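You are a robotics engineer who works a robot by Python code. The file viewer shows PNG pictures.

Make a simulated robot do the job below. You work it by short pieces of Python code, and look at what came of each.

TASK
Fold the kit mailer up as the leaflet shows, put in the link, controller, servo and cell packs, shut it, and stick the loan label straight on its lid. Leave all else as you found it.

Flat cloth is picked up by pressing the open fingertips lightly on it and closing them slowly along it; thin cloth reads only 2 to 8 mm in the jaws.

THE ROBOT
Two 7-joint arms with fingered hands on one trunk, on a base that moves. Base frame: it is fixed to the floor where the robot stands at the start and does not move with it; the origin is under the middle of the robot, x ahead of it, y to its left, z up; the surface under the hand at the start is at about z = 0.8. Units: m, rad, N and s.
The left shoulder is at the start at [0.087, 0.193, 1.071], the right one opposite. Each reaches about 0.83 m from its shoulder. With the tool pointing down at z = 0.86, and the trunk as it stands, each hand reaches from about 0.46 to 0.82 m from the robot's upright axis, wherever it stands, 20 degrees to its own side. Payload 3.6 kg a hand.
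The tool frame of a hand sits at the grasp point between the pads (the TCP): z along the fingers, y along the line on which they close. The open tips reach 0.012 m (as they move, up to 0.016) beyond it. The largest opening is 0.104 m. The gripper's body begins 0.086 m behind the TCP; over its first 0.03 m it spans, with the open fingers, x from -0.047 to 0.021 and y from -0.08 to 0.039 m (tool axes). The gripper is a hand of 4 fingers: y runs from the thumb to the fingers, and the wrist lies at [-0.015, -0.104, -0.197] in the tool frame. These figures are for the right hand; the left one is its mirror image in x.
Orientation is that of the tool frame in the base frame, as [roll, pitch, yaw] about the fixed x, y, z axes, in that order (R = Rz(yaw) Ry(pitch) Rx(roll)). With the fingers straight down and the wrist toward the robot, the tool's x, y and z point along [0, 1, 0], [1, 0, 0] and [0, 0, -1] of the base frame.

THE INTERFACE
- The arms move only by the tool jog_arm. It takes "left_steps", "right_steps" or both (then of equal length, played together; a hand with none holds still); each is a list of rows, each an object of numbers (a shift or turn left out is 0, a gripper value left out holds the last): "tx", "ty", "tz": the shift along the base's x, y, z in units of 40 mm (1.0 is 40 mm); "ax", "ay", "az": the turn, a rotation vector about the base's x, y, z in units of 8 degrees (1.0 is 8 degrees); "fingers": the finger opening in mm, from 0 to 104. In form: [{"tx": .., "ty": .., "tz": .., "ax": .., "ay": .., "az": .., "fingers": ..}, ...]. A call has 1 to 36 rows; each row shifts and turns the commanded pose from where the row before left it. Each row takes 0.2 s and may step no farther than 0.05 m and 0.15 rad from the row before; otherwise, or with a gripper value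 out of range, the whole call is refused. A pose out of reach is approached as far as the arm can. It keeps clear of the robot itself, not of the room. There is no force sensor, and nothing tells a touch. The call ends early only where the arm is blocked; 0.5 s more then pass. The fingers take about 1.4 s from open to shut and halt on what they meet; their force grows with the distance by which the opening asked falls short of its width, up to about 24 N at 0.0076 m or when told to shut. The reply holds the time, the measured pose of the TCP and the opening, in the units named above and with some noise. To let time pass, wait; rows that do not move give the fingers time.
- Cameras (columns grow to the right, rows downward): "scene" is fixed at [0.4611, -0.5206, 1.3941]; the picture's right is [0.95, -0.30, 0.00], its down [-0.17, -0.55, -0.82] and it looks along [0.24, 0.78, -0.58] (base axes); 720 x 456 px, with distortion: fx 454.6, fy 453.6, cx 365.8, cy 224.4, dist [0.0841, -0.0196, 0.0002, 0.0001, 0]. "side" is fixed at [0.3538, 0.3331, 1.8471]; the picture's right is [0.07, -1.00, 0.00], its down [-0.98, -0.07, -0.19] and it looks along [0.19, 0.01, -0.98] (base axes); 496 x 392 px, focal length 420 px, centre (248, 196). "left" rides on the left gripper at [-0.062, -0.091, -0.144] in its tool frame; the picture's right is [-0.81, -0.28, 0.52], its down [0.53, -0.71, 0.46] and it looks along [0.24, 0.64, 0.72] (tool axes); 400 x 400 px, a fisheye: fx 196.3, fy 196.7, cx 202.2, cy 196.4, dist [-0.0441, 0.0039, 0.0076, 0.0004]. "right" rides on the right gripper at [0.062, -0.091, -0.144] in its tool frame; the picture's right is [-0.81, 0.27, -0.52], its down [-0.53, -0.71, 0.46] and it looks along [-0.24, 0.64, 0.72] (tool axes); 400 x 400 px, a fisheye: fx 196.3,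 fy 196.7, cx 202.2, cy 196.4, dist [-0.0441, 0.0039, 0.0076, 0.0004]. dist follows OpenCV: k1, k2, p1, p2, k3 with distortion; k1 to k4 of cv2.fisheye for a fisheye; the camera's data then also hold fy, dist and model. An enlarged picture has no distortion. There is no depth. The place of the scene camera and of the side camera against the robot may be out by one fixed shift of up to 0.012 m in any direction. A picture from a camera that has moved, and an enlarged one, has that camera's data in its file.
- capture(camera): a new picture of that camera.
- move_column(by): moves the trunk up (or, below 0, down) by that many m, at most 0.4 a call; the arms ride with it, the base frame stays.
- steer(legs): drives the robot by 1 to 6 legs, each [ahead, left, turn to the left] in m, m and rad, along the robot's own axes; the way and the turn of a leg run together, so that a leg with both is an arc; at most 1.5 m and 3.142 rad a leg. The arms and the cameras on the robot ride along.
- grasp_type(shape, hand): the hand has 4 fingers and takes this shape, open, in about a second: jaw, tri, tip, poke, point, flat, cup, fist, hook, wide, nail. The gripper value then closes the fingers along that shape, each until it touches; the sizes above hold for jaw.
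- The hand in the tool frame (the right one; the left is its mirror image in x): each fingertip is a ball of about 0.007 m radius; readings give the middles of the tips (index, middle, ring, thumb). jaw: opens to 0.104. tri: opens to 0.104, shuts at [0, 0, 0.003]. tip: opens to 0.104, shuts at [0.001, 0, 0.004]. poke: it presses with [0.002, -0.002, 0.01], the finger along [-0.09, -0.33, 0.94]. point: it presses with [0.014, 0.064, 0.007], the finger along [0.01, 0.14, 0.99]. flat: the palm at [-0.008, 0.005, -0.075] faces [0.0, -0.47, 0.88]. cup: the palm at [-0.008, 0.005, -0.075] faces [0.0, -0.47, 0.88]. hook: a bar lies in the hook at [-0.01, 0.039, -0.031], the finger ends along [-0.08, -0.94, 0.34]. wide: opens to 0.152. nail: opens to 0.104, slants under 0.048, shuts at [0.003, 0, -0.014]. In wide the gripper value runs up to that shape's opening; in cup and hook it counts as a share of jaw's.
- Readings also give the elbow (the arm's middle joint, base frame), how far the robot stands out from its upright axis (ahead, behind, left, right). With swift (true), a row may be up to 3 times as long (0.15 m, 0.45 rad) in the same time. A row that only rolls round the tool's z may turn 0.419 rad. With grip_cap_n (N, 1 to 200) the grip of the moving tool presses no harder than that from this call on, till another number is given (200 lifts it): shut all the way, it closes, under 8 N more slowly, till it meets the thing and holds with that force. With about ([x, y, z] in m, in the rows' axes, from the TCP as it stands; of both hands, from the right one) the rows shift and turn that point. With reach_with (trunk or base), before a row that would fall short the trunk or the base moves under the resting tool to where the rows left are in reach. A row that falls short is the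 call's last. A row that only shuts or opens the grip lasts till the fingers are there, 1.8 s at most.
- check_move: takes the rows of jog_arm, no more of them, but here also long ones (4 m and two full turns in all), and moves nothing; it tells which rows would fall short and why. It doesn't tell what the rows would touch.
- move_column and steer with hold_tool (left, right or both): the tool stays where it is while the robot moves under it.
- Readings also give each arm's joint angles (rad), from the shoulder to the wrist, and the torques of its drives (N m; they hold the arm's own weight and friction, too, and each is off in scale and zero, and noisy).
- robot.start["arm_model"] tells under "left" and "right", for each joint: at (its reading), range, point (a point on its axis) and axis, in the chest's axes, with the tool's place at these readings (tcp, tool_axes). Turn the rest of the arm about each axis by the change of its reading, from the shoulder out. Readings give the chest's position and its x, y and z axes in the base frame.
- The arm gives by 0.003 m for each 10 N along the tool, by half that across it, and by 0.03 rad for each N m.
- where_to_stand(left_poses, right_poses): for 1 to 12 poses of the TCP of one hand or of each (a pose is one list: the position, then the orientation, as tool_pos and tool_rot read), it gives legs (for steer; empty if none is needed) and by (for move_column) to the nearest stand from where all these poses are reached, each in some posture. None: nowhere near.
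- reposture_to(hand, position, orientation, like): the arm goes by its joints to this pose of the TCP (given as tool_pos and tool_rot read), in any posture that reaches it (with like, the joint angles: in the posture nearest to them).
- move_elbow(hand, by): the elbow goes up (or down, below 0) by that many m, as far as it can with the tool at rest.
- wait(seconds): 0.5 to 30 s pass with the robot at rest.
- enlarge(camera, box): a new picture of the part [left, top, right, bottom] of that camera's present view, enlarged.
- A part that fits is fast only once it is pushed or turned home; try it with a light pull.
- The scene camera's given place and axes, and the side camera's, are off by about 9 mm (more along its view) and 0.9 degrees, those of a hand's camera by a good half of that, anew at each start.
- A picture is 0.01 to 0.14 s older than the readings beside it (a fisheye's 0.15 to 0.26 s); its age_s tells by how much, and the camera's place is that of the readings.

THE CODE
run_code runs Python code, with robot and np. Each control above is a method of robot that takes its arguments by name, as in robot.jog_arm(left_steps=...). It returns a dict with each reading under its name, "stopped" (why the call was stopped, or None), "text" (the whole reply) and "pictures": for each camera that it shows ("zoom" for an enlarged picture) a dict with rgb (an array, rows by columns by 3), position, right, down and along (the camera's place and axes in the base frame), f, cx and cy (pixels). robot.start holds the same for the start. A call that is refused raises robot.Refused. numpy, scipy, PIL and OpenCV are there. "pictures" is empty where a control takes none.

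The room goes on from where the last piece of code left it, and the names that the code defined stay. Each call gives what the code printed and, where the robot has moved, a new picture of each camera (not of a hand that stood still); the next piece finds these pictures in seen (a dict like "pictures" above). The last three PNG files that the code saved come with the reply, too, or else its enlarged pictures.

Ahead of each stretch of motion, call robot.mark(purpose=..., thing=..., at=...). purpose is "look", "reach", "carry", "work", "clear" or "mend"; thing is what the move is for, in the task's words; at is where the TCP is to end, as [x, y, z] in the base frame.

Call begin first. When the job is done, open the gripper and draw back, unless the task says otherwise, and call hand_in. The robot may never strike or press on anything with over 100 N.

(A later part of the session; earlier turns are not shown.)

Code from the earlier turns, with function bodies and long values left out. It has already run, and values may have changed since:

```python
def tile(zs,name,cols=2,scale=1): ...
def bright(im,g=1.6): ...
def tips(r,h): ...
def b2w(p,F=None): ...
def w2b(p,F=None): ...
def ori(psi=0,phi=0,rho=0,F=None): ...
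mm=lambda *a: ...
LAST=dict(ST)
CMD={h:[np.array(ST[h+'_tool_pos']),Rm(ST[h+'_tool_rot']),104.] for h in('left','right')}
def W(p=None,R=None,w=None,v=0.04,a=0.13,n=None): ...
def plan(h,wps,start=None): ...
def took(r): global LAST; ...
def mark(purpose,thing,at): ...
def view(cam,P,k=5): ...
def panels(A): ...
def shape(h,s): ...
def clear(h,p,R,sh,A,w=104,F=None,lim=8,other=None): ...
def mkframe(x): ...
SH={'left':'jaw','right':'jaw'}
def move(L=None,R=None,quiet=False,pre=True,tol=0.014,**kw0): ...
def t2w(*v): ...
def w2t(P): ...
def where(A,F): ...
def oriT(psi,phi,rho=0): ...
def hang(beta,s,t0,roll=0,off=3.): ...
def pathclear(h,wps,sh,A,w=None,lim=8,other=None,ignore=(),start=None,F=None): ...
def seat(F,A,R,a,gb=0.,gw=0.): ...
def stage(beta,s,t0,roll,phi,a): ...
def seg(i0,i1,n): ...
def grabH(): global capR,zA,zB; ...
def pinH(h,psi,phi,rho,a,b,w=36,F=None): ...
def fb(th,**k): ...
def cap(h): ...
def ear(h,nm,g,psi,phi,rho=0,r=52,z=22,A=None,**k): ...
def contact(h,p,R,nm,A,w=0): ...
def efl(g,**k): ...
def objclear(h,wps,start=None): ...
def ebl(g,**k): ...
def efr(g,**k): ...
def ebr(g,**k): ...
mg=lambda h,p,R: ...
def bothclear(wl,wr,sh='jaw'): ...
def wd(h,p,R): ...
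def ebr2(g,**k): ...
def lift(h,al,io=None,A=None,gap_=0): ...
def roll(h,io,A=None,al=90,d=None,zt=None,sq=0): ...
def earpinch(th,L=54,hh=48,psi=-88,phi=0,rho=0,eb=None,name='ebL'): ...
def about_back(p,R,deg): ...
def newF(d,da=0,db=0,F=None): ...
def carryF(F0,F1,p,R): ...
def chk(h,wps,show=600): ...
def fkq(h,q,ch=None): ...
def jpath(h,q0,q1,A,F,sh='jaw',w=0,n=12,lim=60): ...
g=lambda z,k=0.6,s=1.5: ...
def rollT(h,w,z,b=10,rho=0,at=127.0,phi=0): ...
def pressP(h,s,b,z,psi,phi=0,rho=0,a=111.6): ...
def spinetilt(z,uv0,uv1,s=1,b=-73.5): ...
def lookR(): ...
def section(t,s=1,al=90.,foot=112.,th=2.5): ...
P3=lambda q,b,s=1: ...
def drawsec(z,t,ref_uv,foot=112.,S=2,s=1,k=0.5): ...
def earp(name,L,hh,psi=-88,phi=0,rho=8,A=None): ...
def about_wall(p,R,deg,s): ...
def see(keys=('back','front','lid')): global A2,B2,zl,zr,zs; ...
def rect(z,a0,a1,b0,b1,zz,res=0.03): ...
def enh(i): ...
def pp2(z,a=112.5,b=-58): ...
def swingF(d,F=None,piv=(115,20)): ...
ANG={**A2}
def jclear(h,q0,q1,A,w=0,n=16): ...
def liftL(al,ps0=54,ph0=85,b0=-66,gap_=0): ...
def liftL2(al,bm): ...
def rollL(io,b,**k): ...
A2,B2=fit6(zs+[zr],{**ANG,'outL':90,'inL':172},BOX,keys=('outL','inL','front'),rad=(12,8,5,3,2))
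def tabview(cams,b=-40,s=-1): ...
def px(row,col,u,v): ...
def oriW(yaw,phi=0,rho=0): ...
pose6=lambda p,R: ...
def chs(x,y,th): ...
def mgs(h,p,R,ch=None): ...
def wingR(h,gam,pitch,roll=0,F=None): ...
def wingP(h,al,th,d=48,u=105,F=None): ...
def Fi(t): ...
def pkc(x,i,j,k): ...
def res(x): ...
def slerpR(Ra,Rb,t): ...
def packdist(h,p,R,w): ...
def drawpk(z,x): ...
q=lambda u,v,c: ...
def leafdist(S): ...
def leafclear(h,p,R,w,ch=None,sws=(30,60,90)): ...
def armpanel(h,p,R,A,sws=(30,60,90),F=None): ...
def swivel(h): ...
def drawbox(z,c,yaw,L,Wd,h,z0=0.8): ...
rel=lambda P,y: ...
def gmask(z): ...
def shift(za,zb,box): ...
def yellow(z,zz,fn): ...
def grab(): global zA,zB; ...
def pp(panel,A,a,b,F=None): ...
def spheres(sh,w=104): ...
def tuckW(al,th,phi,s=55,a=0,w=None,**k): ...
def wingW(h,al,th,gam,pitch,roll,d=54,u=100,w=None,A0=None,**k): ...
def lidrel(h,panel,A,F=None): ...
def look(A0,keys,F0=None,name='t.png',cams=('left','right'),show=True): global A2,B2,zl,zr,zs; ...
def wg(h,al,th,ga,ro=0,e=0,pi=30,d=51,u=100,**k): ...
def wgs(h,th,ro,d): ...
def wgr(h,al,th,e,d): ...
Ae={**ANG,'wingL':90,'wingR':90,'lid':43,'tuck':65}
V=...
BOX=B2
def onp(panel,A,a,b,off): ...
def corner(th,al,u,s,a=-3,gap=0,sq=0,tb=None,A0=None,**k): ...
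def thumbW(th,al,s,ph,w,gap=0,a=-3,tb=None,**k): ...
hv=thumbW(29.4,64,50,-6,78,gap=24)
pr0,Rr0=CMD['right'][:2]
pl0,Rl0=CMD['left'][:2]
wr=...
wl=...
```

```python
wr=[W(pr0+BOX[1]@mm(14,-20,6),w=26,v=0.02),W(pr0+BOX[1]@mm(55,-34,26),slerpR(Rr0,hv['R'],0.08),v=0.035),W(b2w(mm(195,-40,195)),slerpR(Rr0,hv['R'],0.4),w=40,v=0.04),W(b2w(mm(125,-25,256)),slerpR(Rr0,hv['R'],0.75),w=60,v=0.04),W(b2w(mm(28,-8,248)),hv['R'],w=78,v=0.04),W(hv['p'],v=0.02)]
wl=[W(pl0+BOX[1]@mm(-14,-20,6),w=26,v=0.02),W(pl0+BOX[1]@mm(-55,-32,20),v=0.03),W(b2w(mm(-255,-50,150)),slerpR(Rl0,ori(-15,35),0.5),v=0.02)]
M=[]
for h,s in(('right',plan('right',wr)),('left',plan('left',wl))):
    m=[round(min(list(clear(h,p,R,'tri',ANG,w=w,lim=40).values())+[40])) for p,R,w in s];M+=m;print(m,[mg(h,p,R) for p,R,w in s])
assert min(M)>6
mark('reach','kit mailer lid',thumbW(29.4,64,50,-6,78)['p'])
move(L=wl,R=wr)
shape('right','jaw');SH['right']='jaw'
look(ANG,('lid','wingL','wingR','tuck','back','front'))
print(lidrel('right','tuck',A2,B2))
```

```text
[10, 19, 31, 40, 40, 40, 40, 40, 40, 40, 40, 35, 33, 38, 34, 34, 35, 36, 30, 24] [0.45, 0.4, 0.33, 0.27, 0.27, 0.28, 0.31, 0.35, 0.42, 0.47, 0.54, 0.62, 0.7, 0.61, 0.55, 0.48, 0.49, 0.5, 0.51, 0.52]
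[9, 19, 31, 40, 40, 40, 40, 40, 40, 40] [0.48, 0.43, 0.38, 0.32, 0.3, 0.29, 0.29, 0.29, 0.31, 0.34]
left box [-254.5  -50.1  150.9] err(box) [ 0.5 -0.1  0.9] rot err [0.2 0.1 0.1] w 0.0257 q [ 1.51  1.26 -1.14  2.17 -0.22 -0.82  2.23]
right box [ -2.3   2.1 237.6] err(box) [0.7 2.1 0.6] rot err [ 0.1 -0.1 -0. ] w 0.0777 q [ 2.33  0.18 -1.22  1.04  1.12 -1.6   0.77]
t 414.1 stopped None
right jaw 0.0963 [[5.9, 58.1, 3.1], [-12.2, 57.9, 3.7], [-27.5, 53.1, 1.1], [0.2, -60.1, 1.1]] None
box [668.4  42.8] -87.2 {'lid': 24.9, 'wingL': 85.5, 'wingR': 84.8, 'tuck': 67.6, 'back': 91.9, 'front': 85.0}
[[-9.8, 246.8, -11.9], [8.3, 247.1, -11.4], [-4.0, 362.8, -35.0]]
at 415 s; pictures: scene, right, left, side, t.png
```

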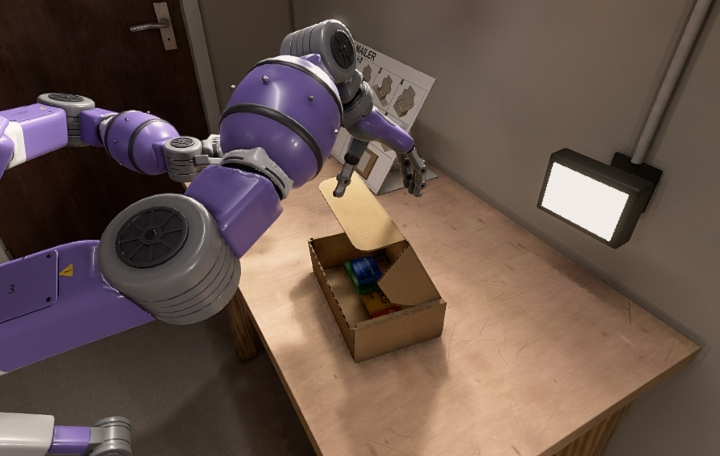

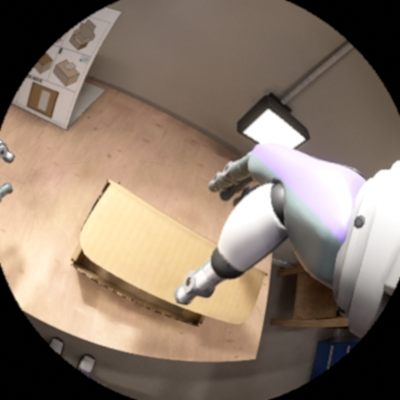

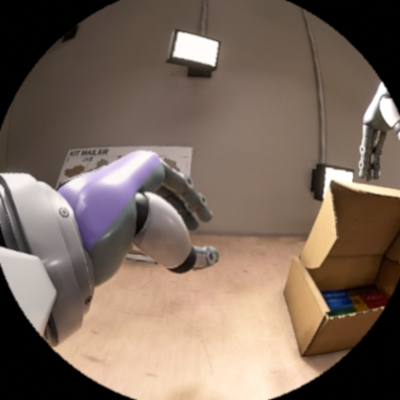

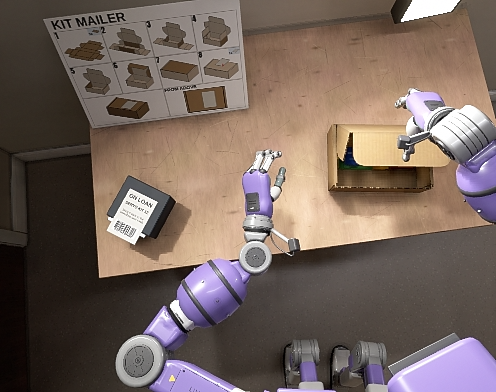

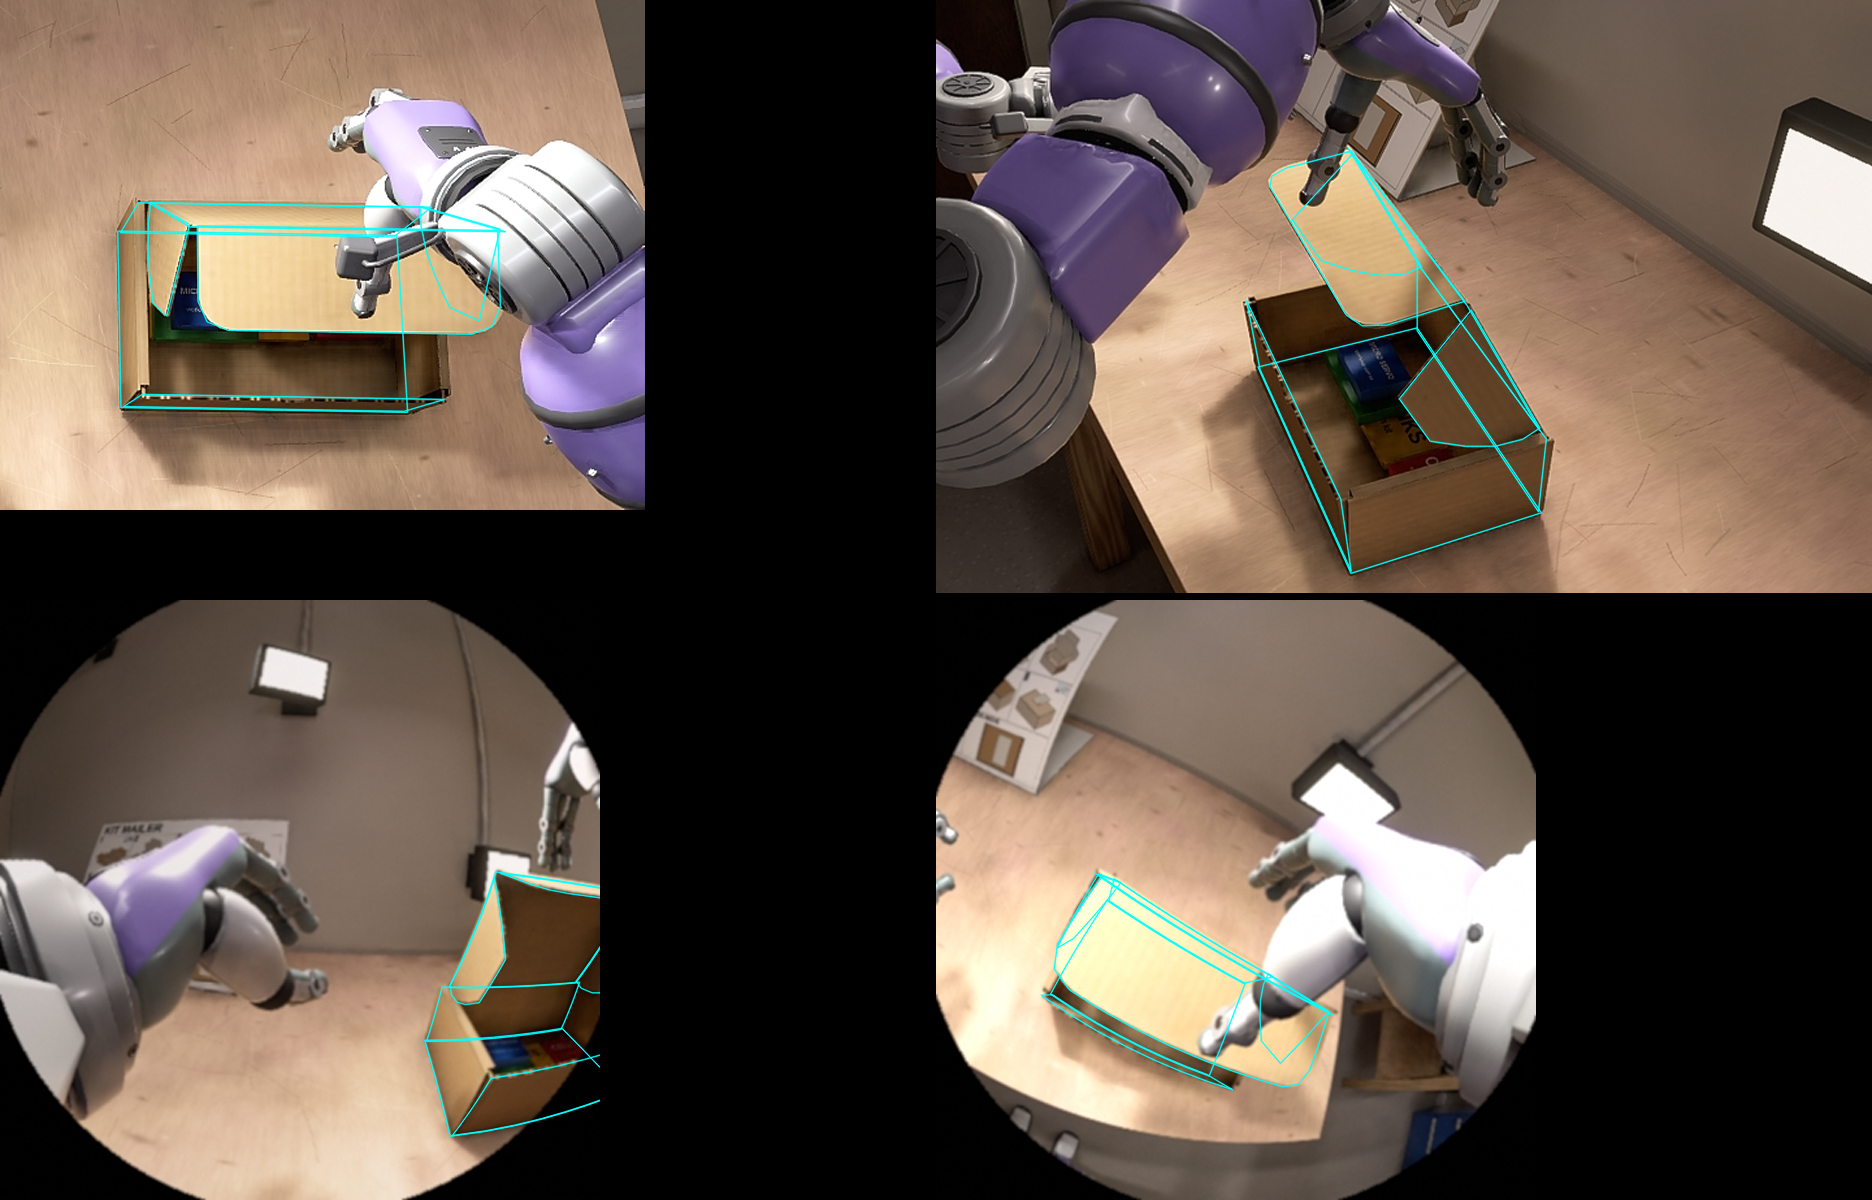

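```python
BOX=B2;ANG.update(lid=28,tuck=65,back=90,front=84.5)
wr=[thumbW(28,65,48,-9,80,gap=8,v=0.012),thumbW(29,70,48,-12,80,v=0.008)]
for th,al,u,s,sq in[(33,78,108,48,1),(38,88,104,48,2),(44,98,102,48,3),(50,105,102,48,4)]:
    w_,A,ph,Tp=corner(th,al,u,s,sq=sq,n=3);wr.append(w_);print(th,round(ph),round(w_['w']),mgs('right',w_['p'],w_['R']))
print(clear('right',wr[1]['p'],wr[1]['R'],'jaw',{**ANG,'lid':29,'tuck':70},w=80,lim=25))
mark('work','kit mailer lid',corner(64,103,102,48)[0]['p'])
move(R=wr)
look({**ANG,'lid':48,'tuck':100,'wingL':88,'wingR':88},('lid','tuck','back'))
print(lidrel('right','tuck',A2,B2),lidrel('right','lid',A2,B2),'tip',(w2b(b2w(onp('tuck',A2,0,375.5,-1.2)/1000,B2),B2)*1000).round(1))
```

```text
33 -14 64 (0.51, 0.51)
38 -6 62 (0.57, 0.57)
44 4 57 (0.62, 0.62)
50 14 52 (0.63, 0.52)
{('lid', 0): 20.8, ('lid', 1): 20.2, ('lid', 2): 23.5, ('tuck', 3): 0.2, ('tuck', 13): 10.2}
right box [ -2.7 -32.4 148.9] err(box) [ 0.3 -0.7  2.9] rot err [ 0.2  0.3 -0.2] w 0.0518 q [ 2.1   0.45 -1.37  1.76  0.69 -1.46  1.25]
t 419.3 stopped None
box [671.5  42.7] -86.8 {'lid': 47.7, 'tuck': 105.2, 'back': 92.5}
[[-8.2, 307.5, 43.2], [8.3, 307.0, 43.6], [-2.4, 349.2, -8.4]] [[-8.2, 260.7, -7.5], [8.3, 260.5, -8.1], [-2.4, 299.6, 46.3]] tip [ -0.  -72.3 109.5]
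at 419 s; pictures: scene, right, side, t.png
```

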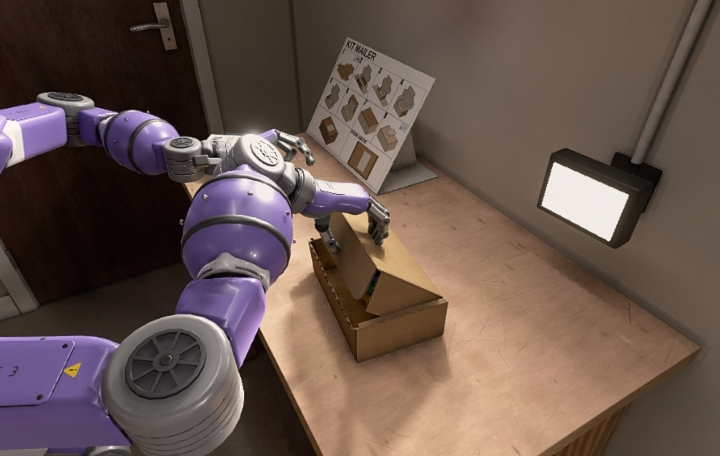

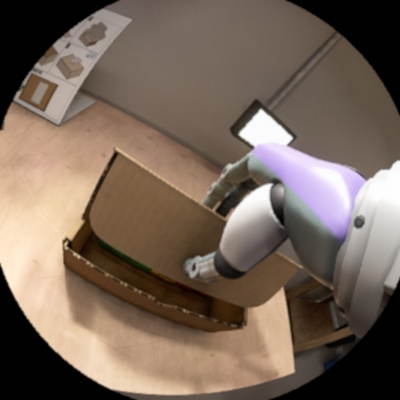

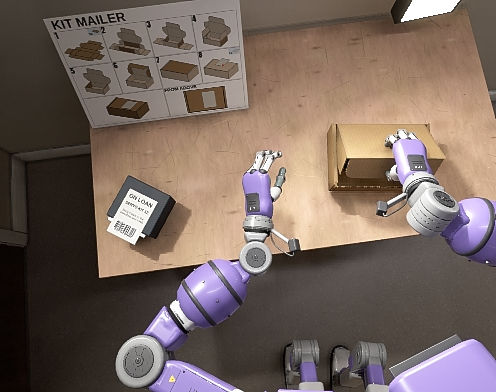

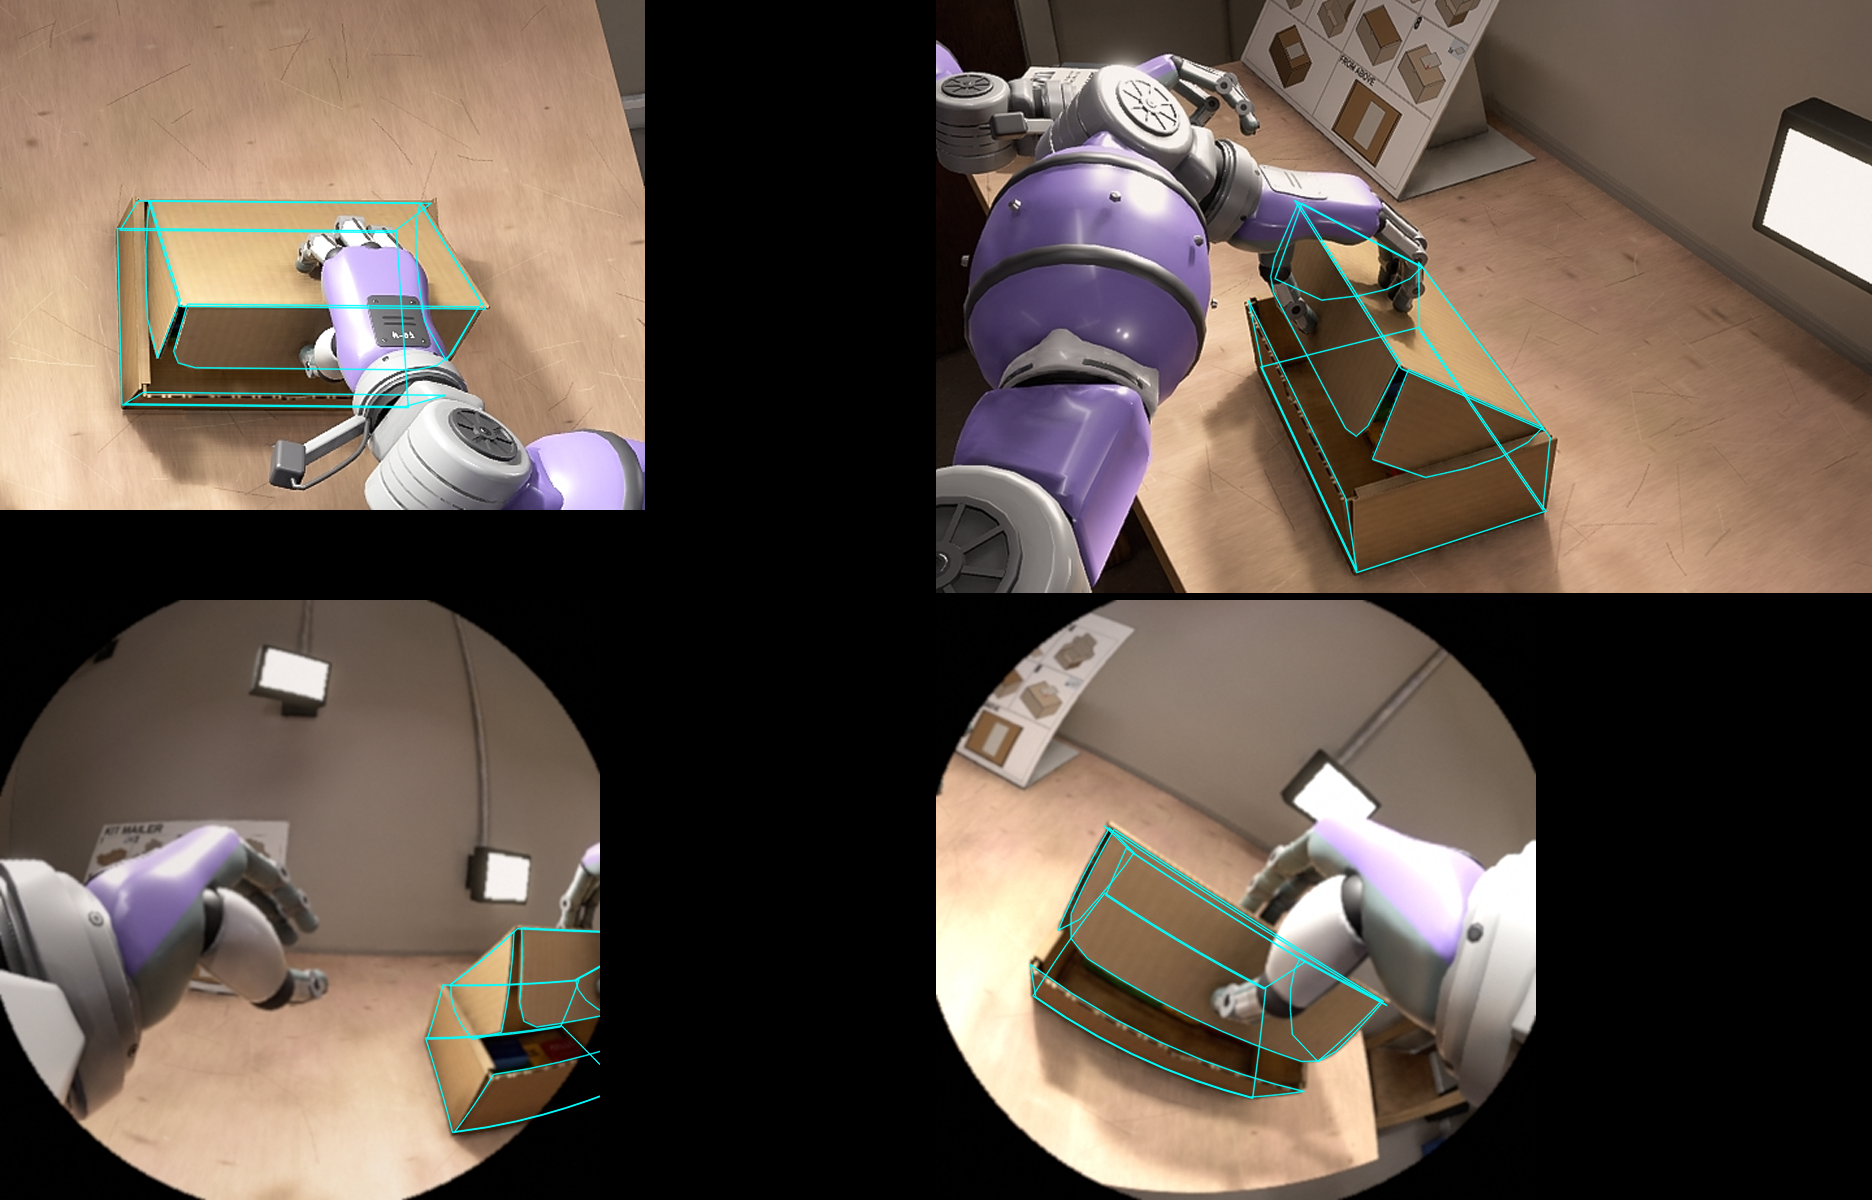

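```python
BOX=mkframe([0.6708,0.0427,np.radians(-87.0)]);ANG.update(back=90.5)
wr=[corner(th,al,u,s,sq=4,n=3)[0] for th,al,u,s in[(56,105,103,47),(62,104.5,104,46),(67,103.5,105,44)]]
print([(w2b(w_['p'])*1000).round(1) for w_ in wr],(w2b(CMD['right'][0])*1000).round(1),corner(67,103.5,105,44)[3].round(1))
move(R=wr)
look({**ANG,'lid':66,'tuck':102,'wingL':88,'wingR':88},('lid','tuck','back','front'))
print(lidrel('right','tuck',A2,B2),lidrel('right','lid',A2,B2),'tip',onp('tuck',A2,0,375.5,-1.2).round(1),(w2b(tips(LAST,'right'),B2)*1000).round(1))
V=[view('scene',b2w(mm(70,-70,85)),5),view('left',b2w(mm(-90,-70,85)),5),view('right',b2w(mm(-20,-75,80)),2.2)]
tile([bright(V[0]['rgb'],1.5),bright(V[1]['rgb'],1.5),bright(V[2]['rgb'],1.5)],'u.png',scale=0.9,cols=3)
```

```text
[array([ -3. , -39.5, 134.1]), array([ -3. , -45.1, 122.5]), array([ -3. , -49.1, 113.2])] [ -3.4 -34.1 146. ] [ -3.  -76.8  93.8]
right box [ -5.1 -49.4 114.2] err(box) [-2.1 -0.3  1. ] rot err [ 0.2  0.3 -0. ] w 0.0495 q [ 1.98  0.51 -1.5   1.98  0.25 -1.46  1.48]
t 421.6 stopped None
box [670.8  44. ] -86.5 {'lid': 64.6, 'tuck': 106.9, 'back': 92.2, 'front': 86.8}
[[-10.1, 309.6, 44.6], [6.8, 309.5, 44.8], [-5.1, 347.0, -8.6]] [[-10.1, 259.0, -7.1], [6.8, 258.9, -7.3], [-5.1, 299.0, 44.1]] tip [  0.  -72.5  66.1] [[-10.1 -19.8 126.6]
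 [  6.8 -19.6 126.7]
 [ 23.5 -24.4 128.6]
 [ -5.1 -76.7  95.2]]
at 422 s; pictures: scene, right, side, t.png, u.png
```

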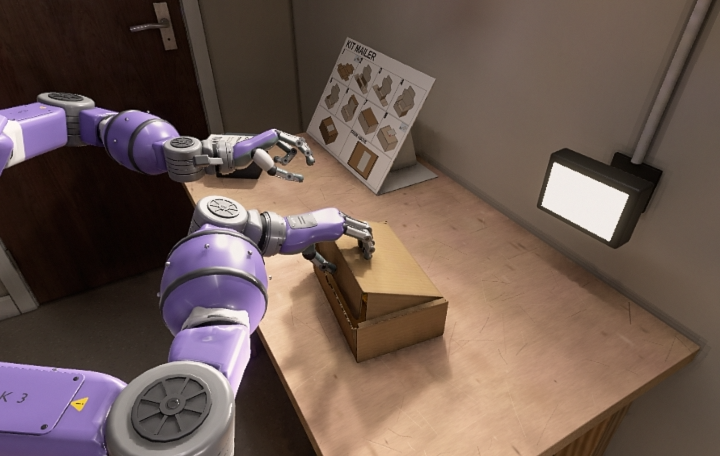

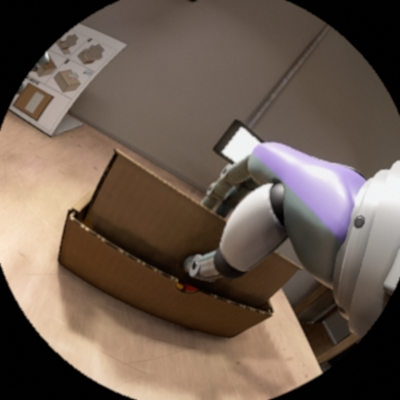

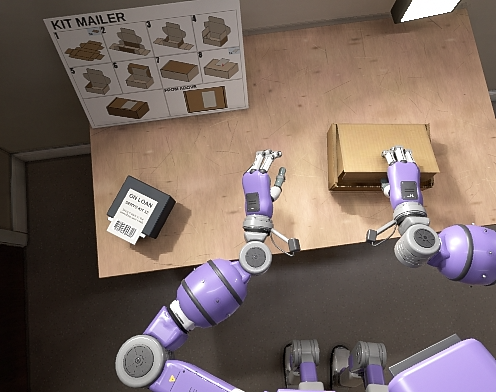

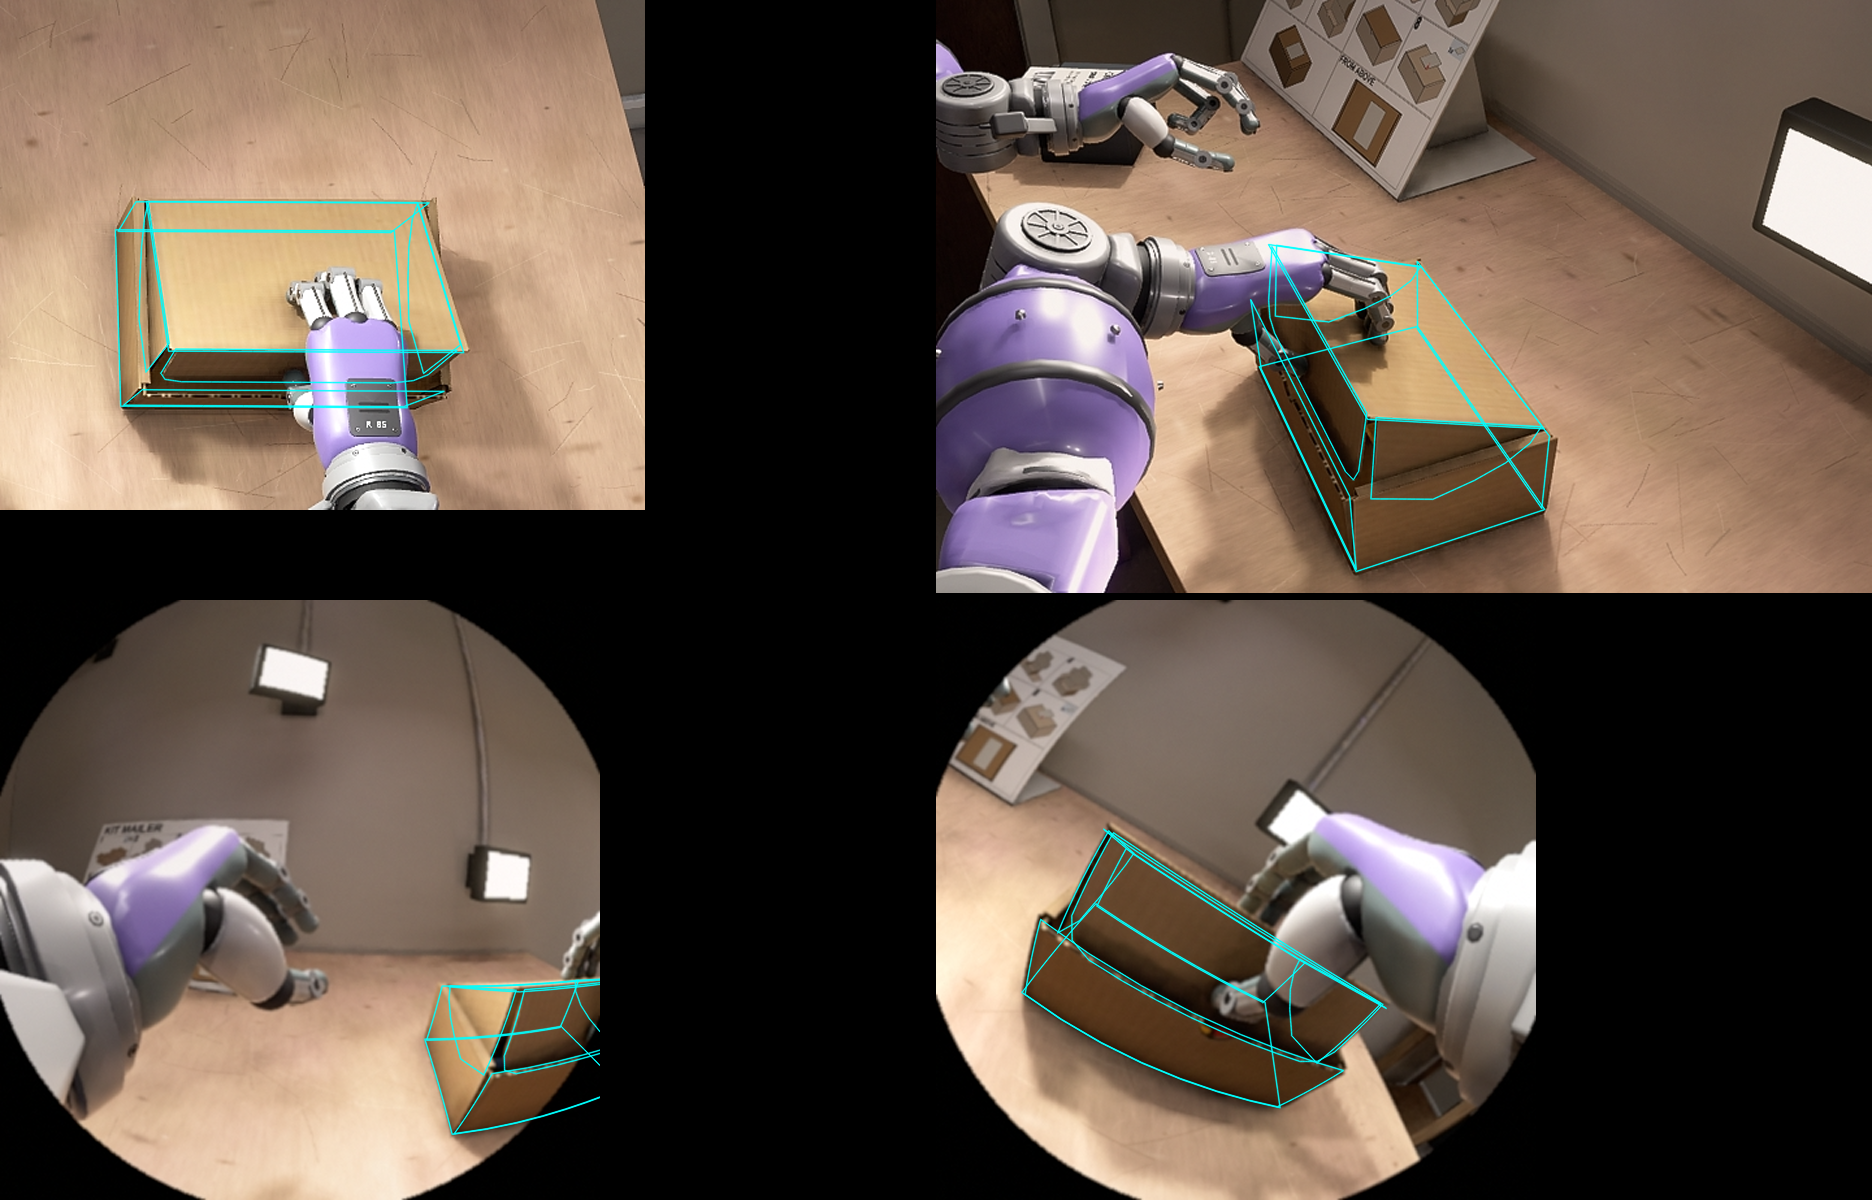

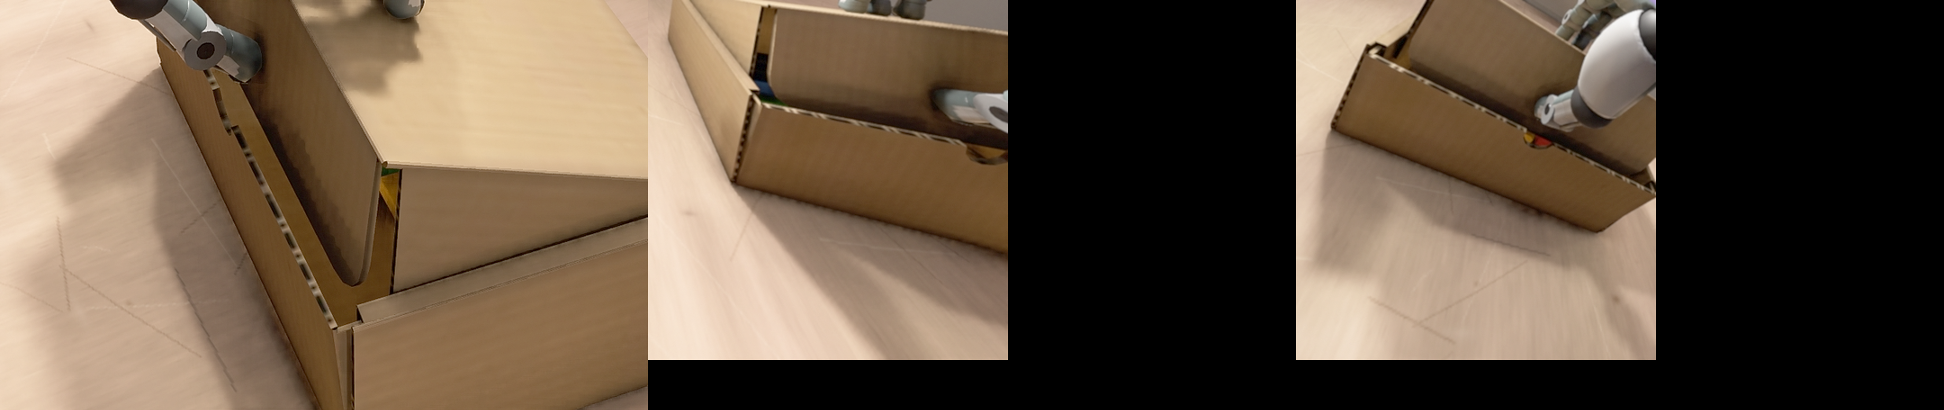

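```python
wr=[corner(th,95,u,0,tb=tb,sq=sq,n=3)[0] for th,u,tb,sq in[(73,108,(-78,94),3),(79,112,(-79.5,94),3),(84,116,(-82.5,95),2),(88.5,118,(-86,95),1),(92,120,(-88,93),0)]]
print([(w2b(w_['p'])*1000).round(1) for w_ in wr],[round(w_['w']) for w_ in wr],[mg('right',w_['p'],w_['R']) for w_ in wr])
mark('work','kit mailer lid',wr[-1]['p'])
move(R=wr)
look({**ANG,'lid':89,'tuck':90,'wingL':88,'wingR':88},('lid','back','front'))
print((w2b(tips(LAST,'right'),B2)*1000).round(1))
V=[view('scene',b2w(mm(70,-40,70)),4),view('left',b2w(mm(-90,-20,70)),3.5),view('side',b2w(mm(0,0,80)),4)]
tile([bright(V[0]['rgb'],1.5),bright(V[1]['rgb'],1.5),V[2]['rgb']],'u.png',scale=0.9,cols=3)
```

```text
[array([ -3. , -53.1, 108.8]), array([ -3. , -57.1, 103.9]), array([ -3. , -61. ,  99.9]), array([ -3. , -63.7,  95.4]), array([ -3. , -65.5,  90.7])] [40, 31, 27, 29, 30] [0.55, 0.6, 0.62, 0.61, 0.59]
right box [ -3.4 -65.3  93.6] err(box) [-0.4  0.2  2.9] rot err [-0.   0.1 -0.1] w 0.0306 q [ 2.07  0.35 -1.32  1.46  1.09 -1.57  1.03]
t 425.0 stopped None
box [671.  44.] -86.6 {'lid': 97.6, 'back': 96.0, 'front': 86.2}
[[ -8.2 -46.3  84.8]
 [  9.1 -44.5  85.1]
 [ 25.2 -43.5  88.7]
 [ -3.2 -88.5  95.7]]
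at 425 s; pictures: scene, right, side, t.png, u.png
```

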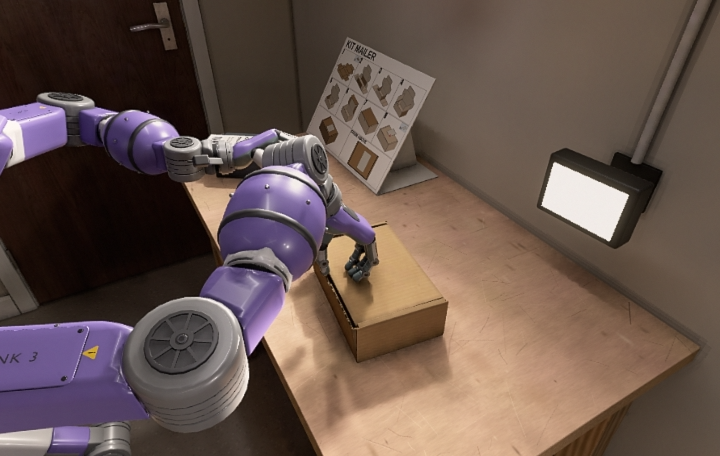

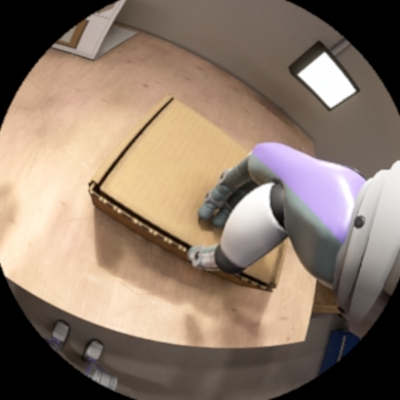

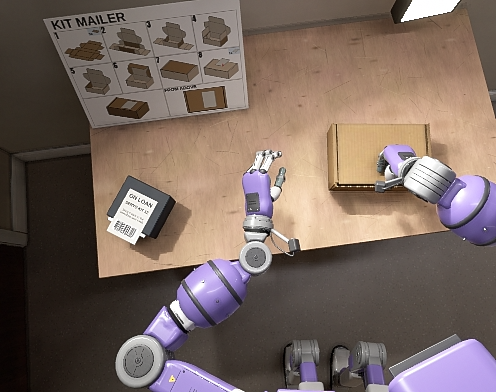

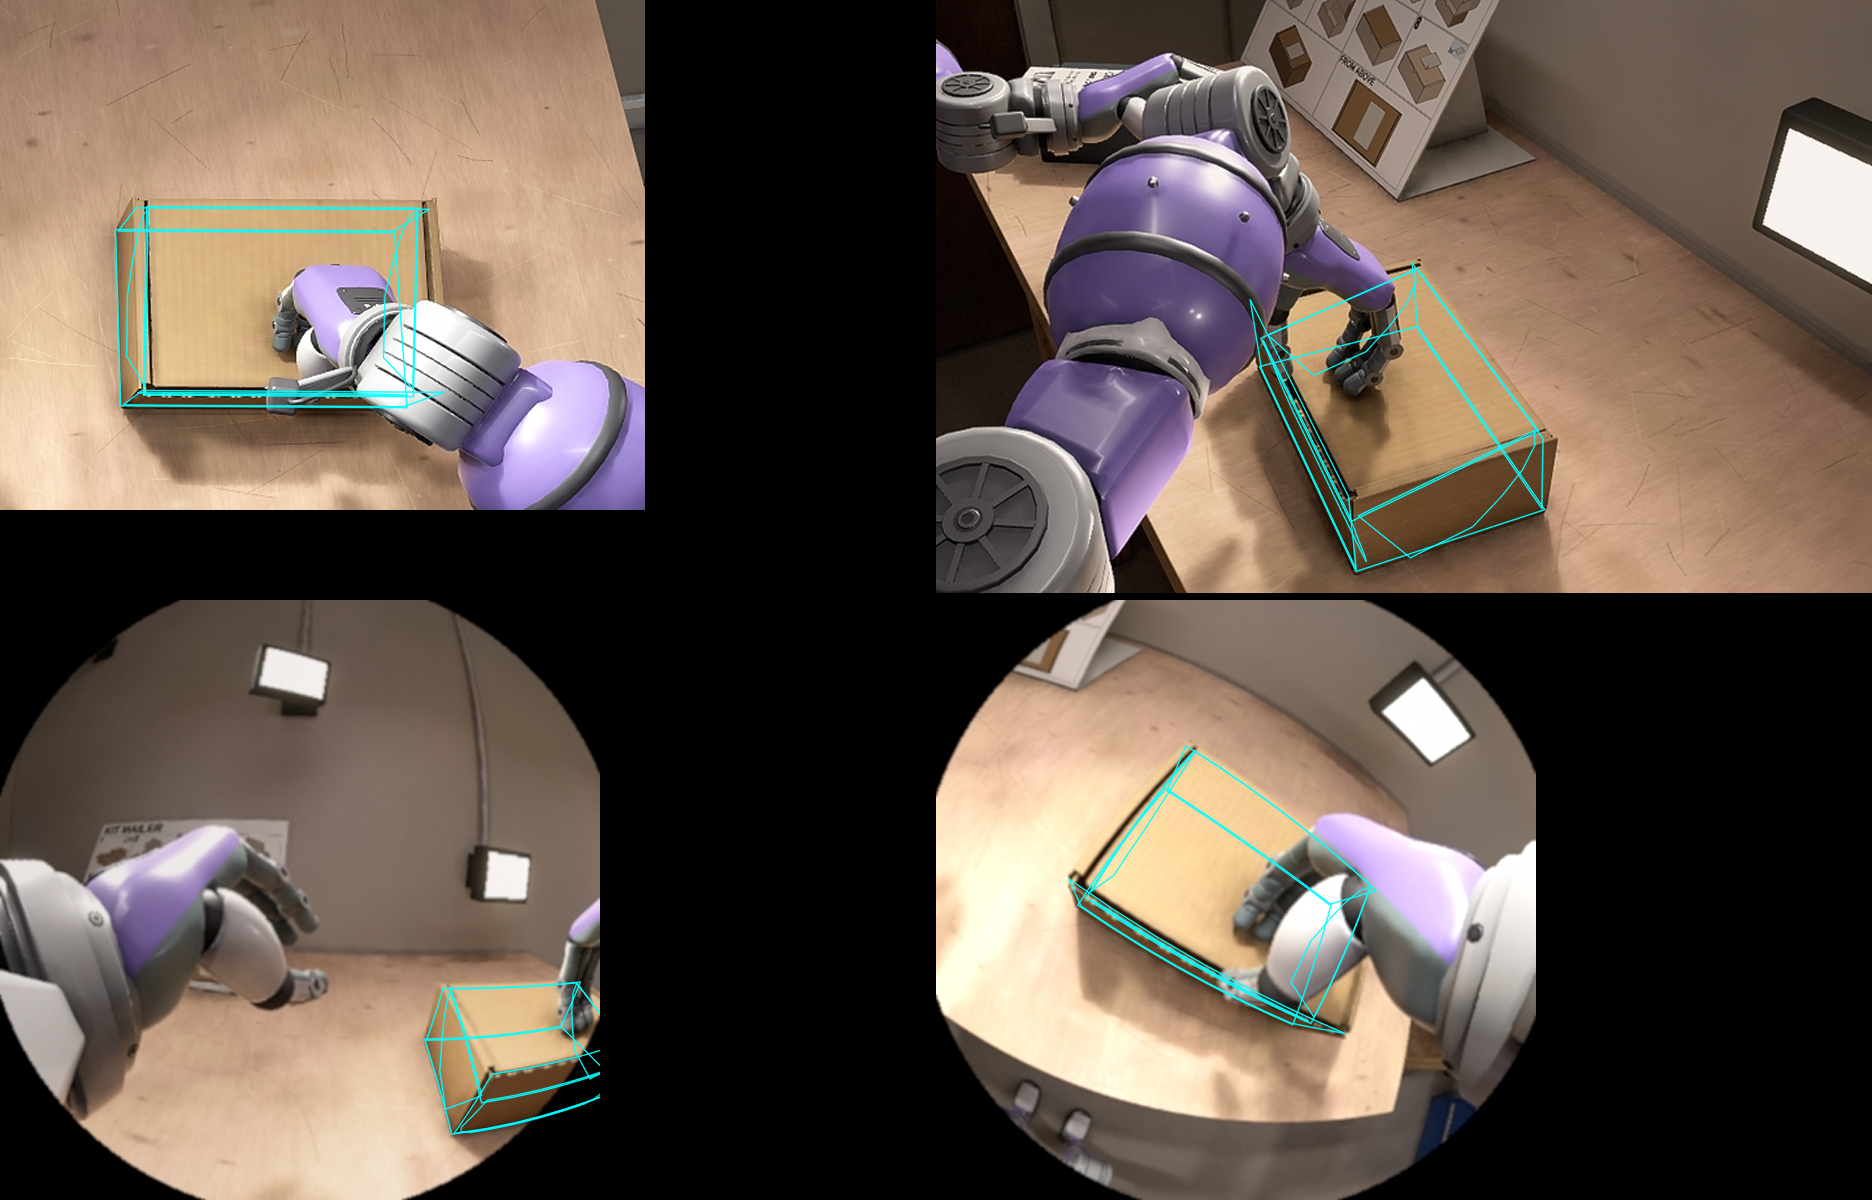

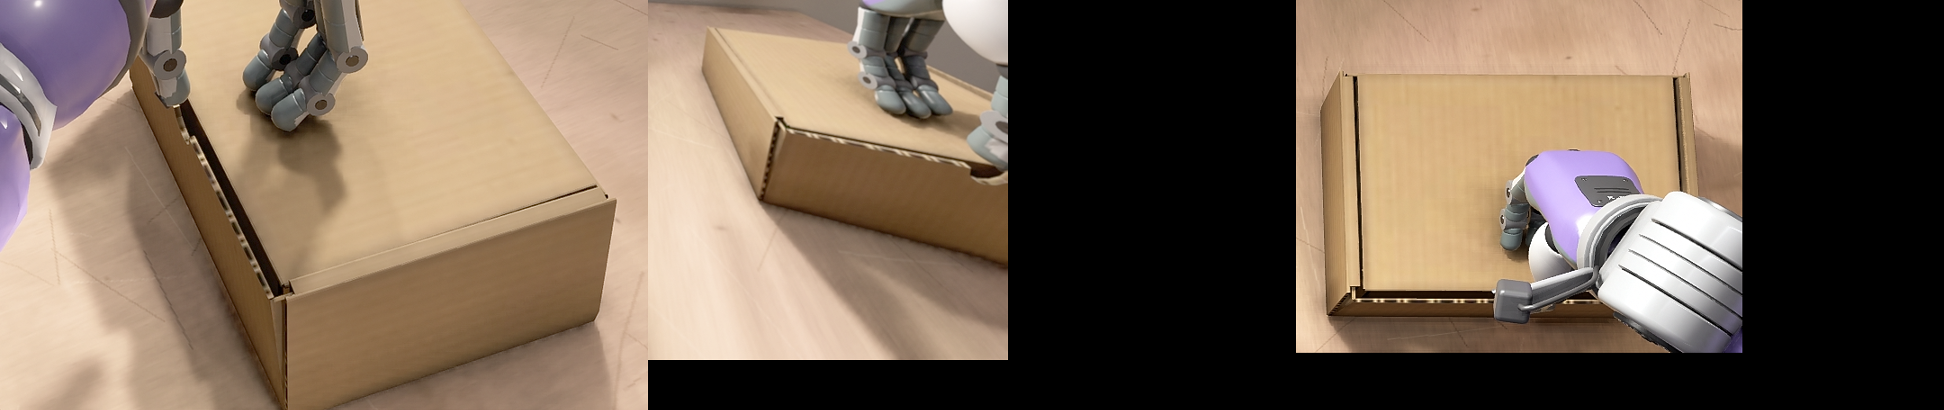

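```python
BOX=mkframe([0.671,0.044,np.radians(-86.6)]);ANG.update(back=90,lid=90.5,tuck=90,wingL=89,wingR=89,front=85)
def ft(Fp,Tp,a=-3,sq=0,**k):
    Fp=np.array([a,*Fp],float);Tp=np.array([a,*Tp],float);d=Fp-Tp;L=np.linalg.norm(d);ph=np.degrees(np.arctan2(d[2],d[1]))+np.degrees(1.1/L);R=ori(0,ph)
    return W(b2w((Fp+Tp)/2000)-R@[0,0,0.0033],R,w=float(L-14.6-sq),**k)
wr=[ft((-43.5,83),(-99,90),n=2),ft((-43.5,83),(-102,76),n=2),ft((-43.5,83),(-98,62),n=2),ft((-44,83),(-90,61),n=2),ft((-45,82.5),(-82,61),sq=2,n=3)]
for w_ in wr: print(round(w_['w']),mg('right',w_['p'],w_['R']),clear('right',w_['p'],w_['R'],'jaw',ANG,w=w_['w'],lim=6))
mark('work','kit mailer front wall',wr[-1]['p'])
move(R=wr)
print((w2b(tips(LAST,'right'))*1000).round(1))
def boxview(name='u.png'):
    global V
    V=[view('scene',b2w(mm(40,-20,60)),3.6),view('left',b2w(mm(-90,-20,70)),3.5),view('side',b2w(mm(0,0,80)),4)]
    tile([bright(V[0]['rgb'],1.5),bright(V[1]['rgb'],1.5),V[2]['rgb']],name,scale=0.9,cols=3)
boxview()
```

```text
41 0.61 {('lid', 0): -2.3, ('lid', 1): -3.3, ('lid', 2): 0.8}
44 0.61 {('lid', 0): -2.3, ('lid', 1): -3.3, ('lid', 2): 0.9}
44 0.52 {('lid', 0): -2.3, ('lid', 1): -3.2, ('lid', 2): 0.9}
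36 0.5 {('front', 3): 0.0, ('lid', 0): -2.4, ('lid', 1): -3.3, ('lid', 2): 0.7}
26 0.49 {('front', 3): -7.1, ('front', 13): -0.0, ('lid', 0): -3.5, ('lid', 1): -4.4, ('lid', 2): -0.4, ('tuck', 3): 0.6}
right box [ -3.3 -64.3  76. ] err(box) [-0.3  0.9  1.4] rot err [ 0.2 -0.1 -0. ] w 0.0332 q [ 1.91  0.53 -1.57  2.02  0.11 -1.47  1.56]
t 427.6 stopped None
[[ -9.  -44.   84.8]
 [  8.3 -42.   85.2]
 [ 24.3 -47.9  86.2]
 [ -3.3 -81.6  62.7]]
at 428 s; pictures: scene, right, side, u.png
```

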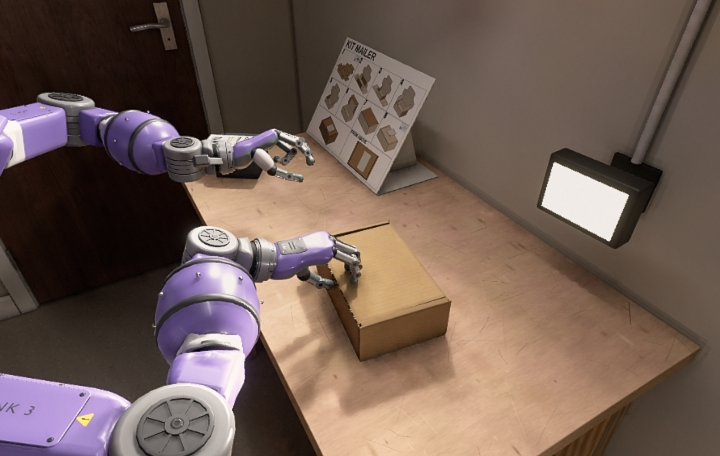

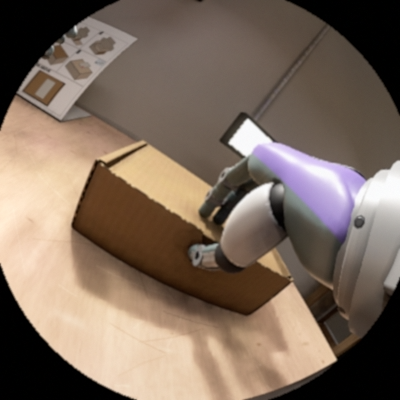

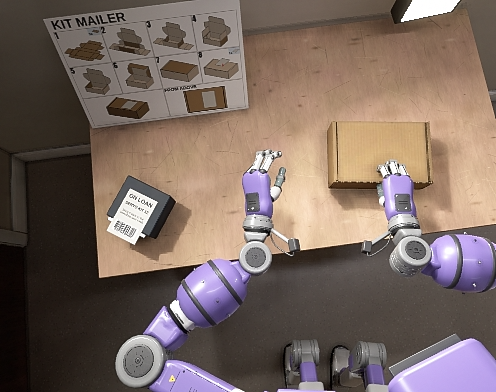

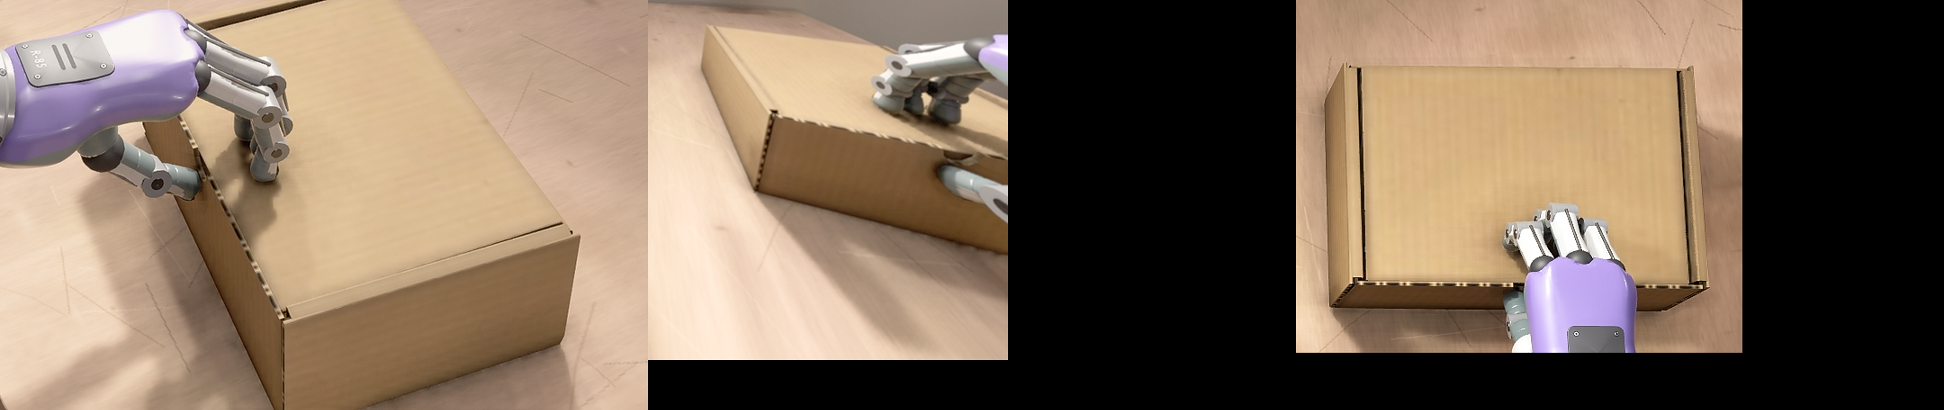

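```python
wr=[ft((-44,83),(-93,62),n=2),ft((-43,92),(-99,72),n=2),ft((-45,122),(-102,104),a=20,n=2)]
mark('clear','kit mailer lid',wr[-1]['p'])
move(R=wr)
boxview('u.png');V0=V
took(robot.wait(seconds=3))
boxview('t.png')
```

```text
right box [ 21.  -74.5 115.5] err(box) [ 1.   0.1 -0.6] rot err [ 0.  -0.  -0.1] w 0.0444 q [ 2.03  0.59 -1.42  2.02  0.54 -1.49  1.38]
t 429.3 stopped None
at 432 s; pictures: scene, right, side, u.png, t.png
```

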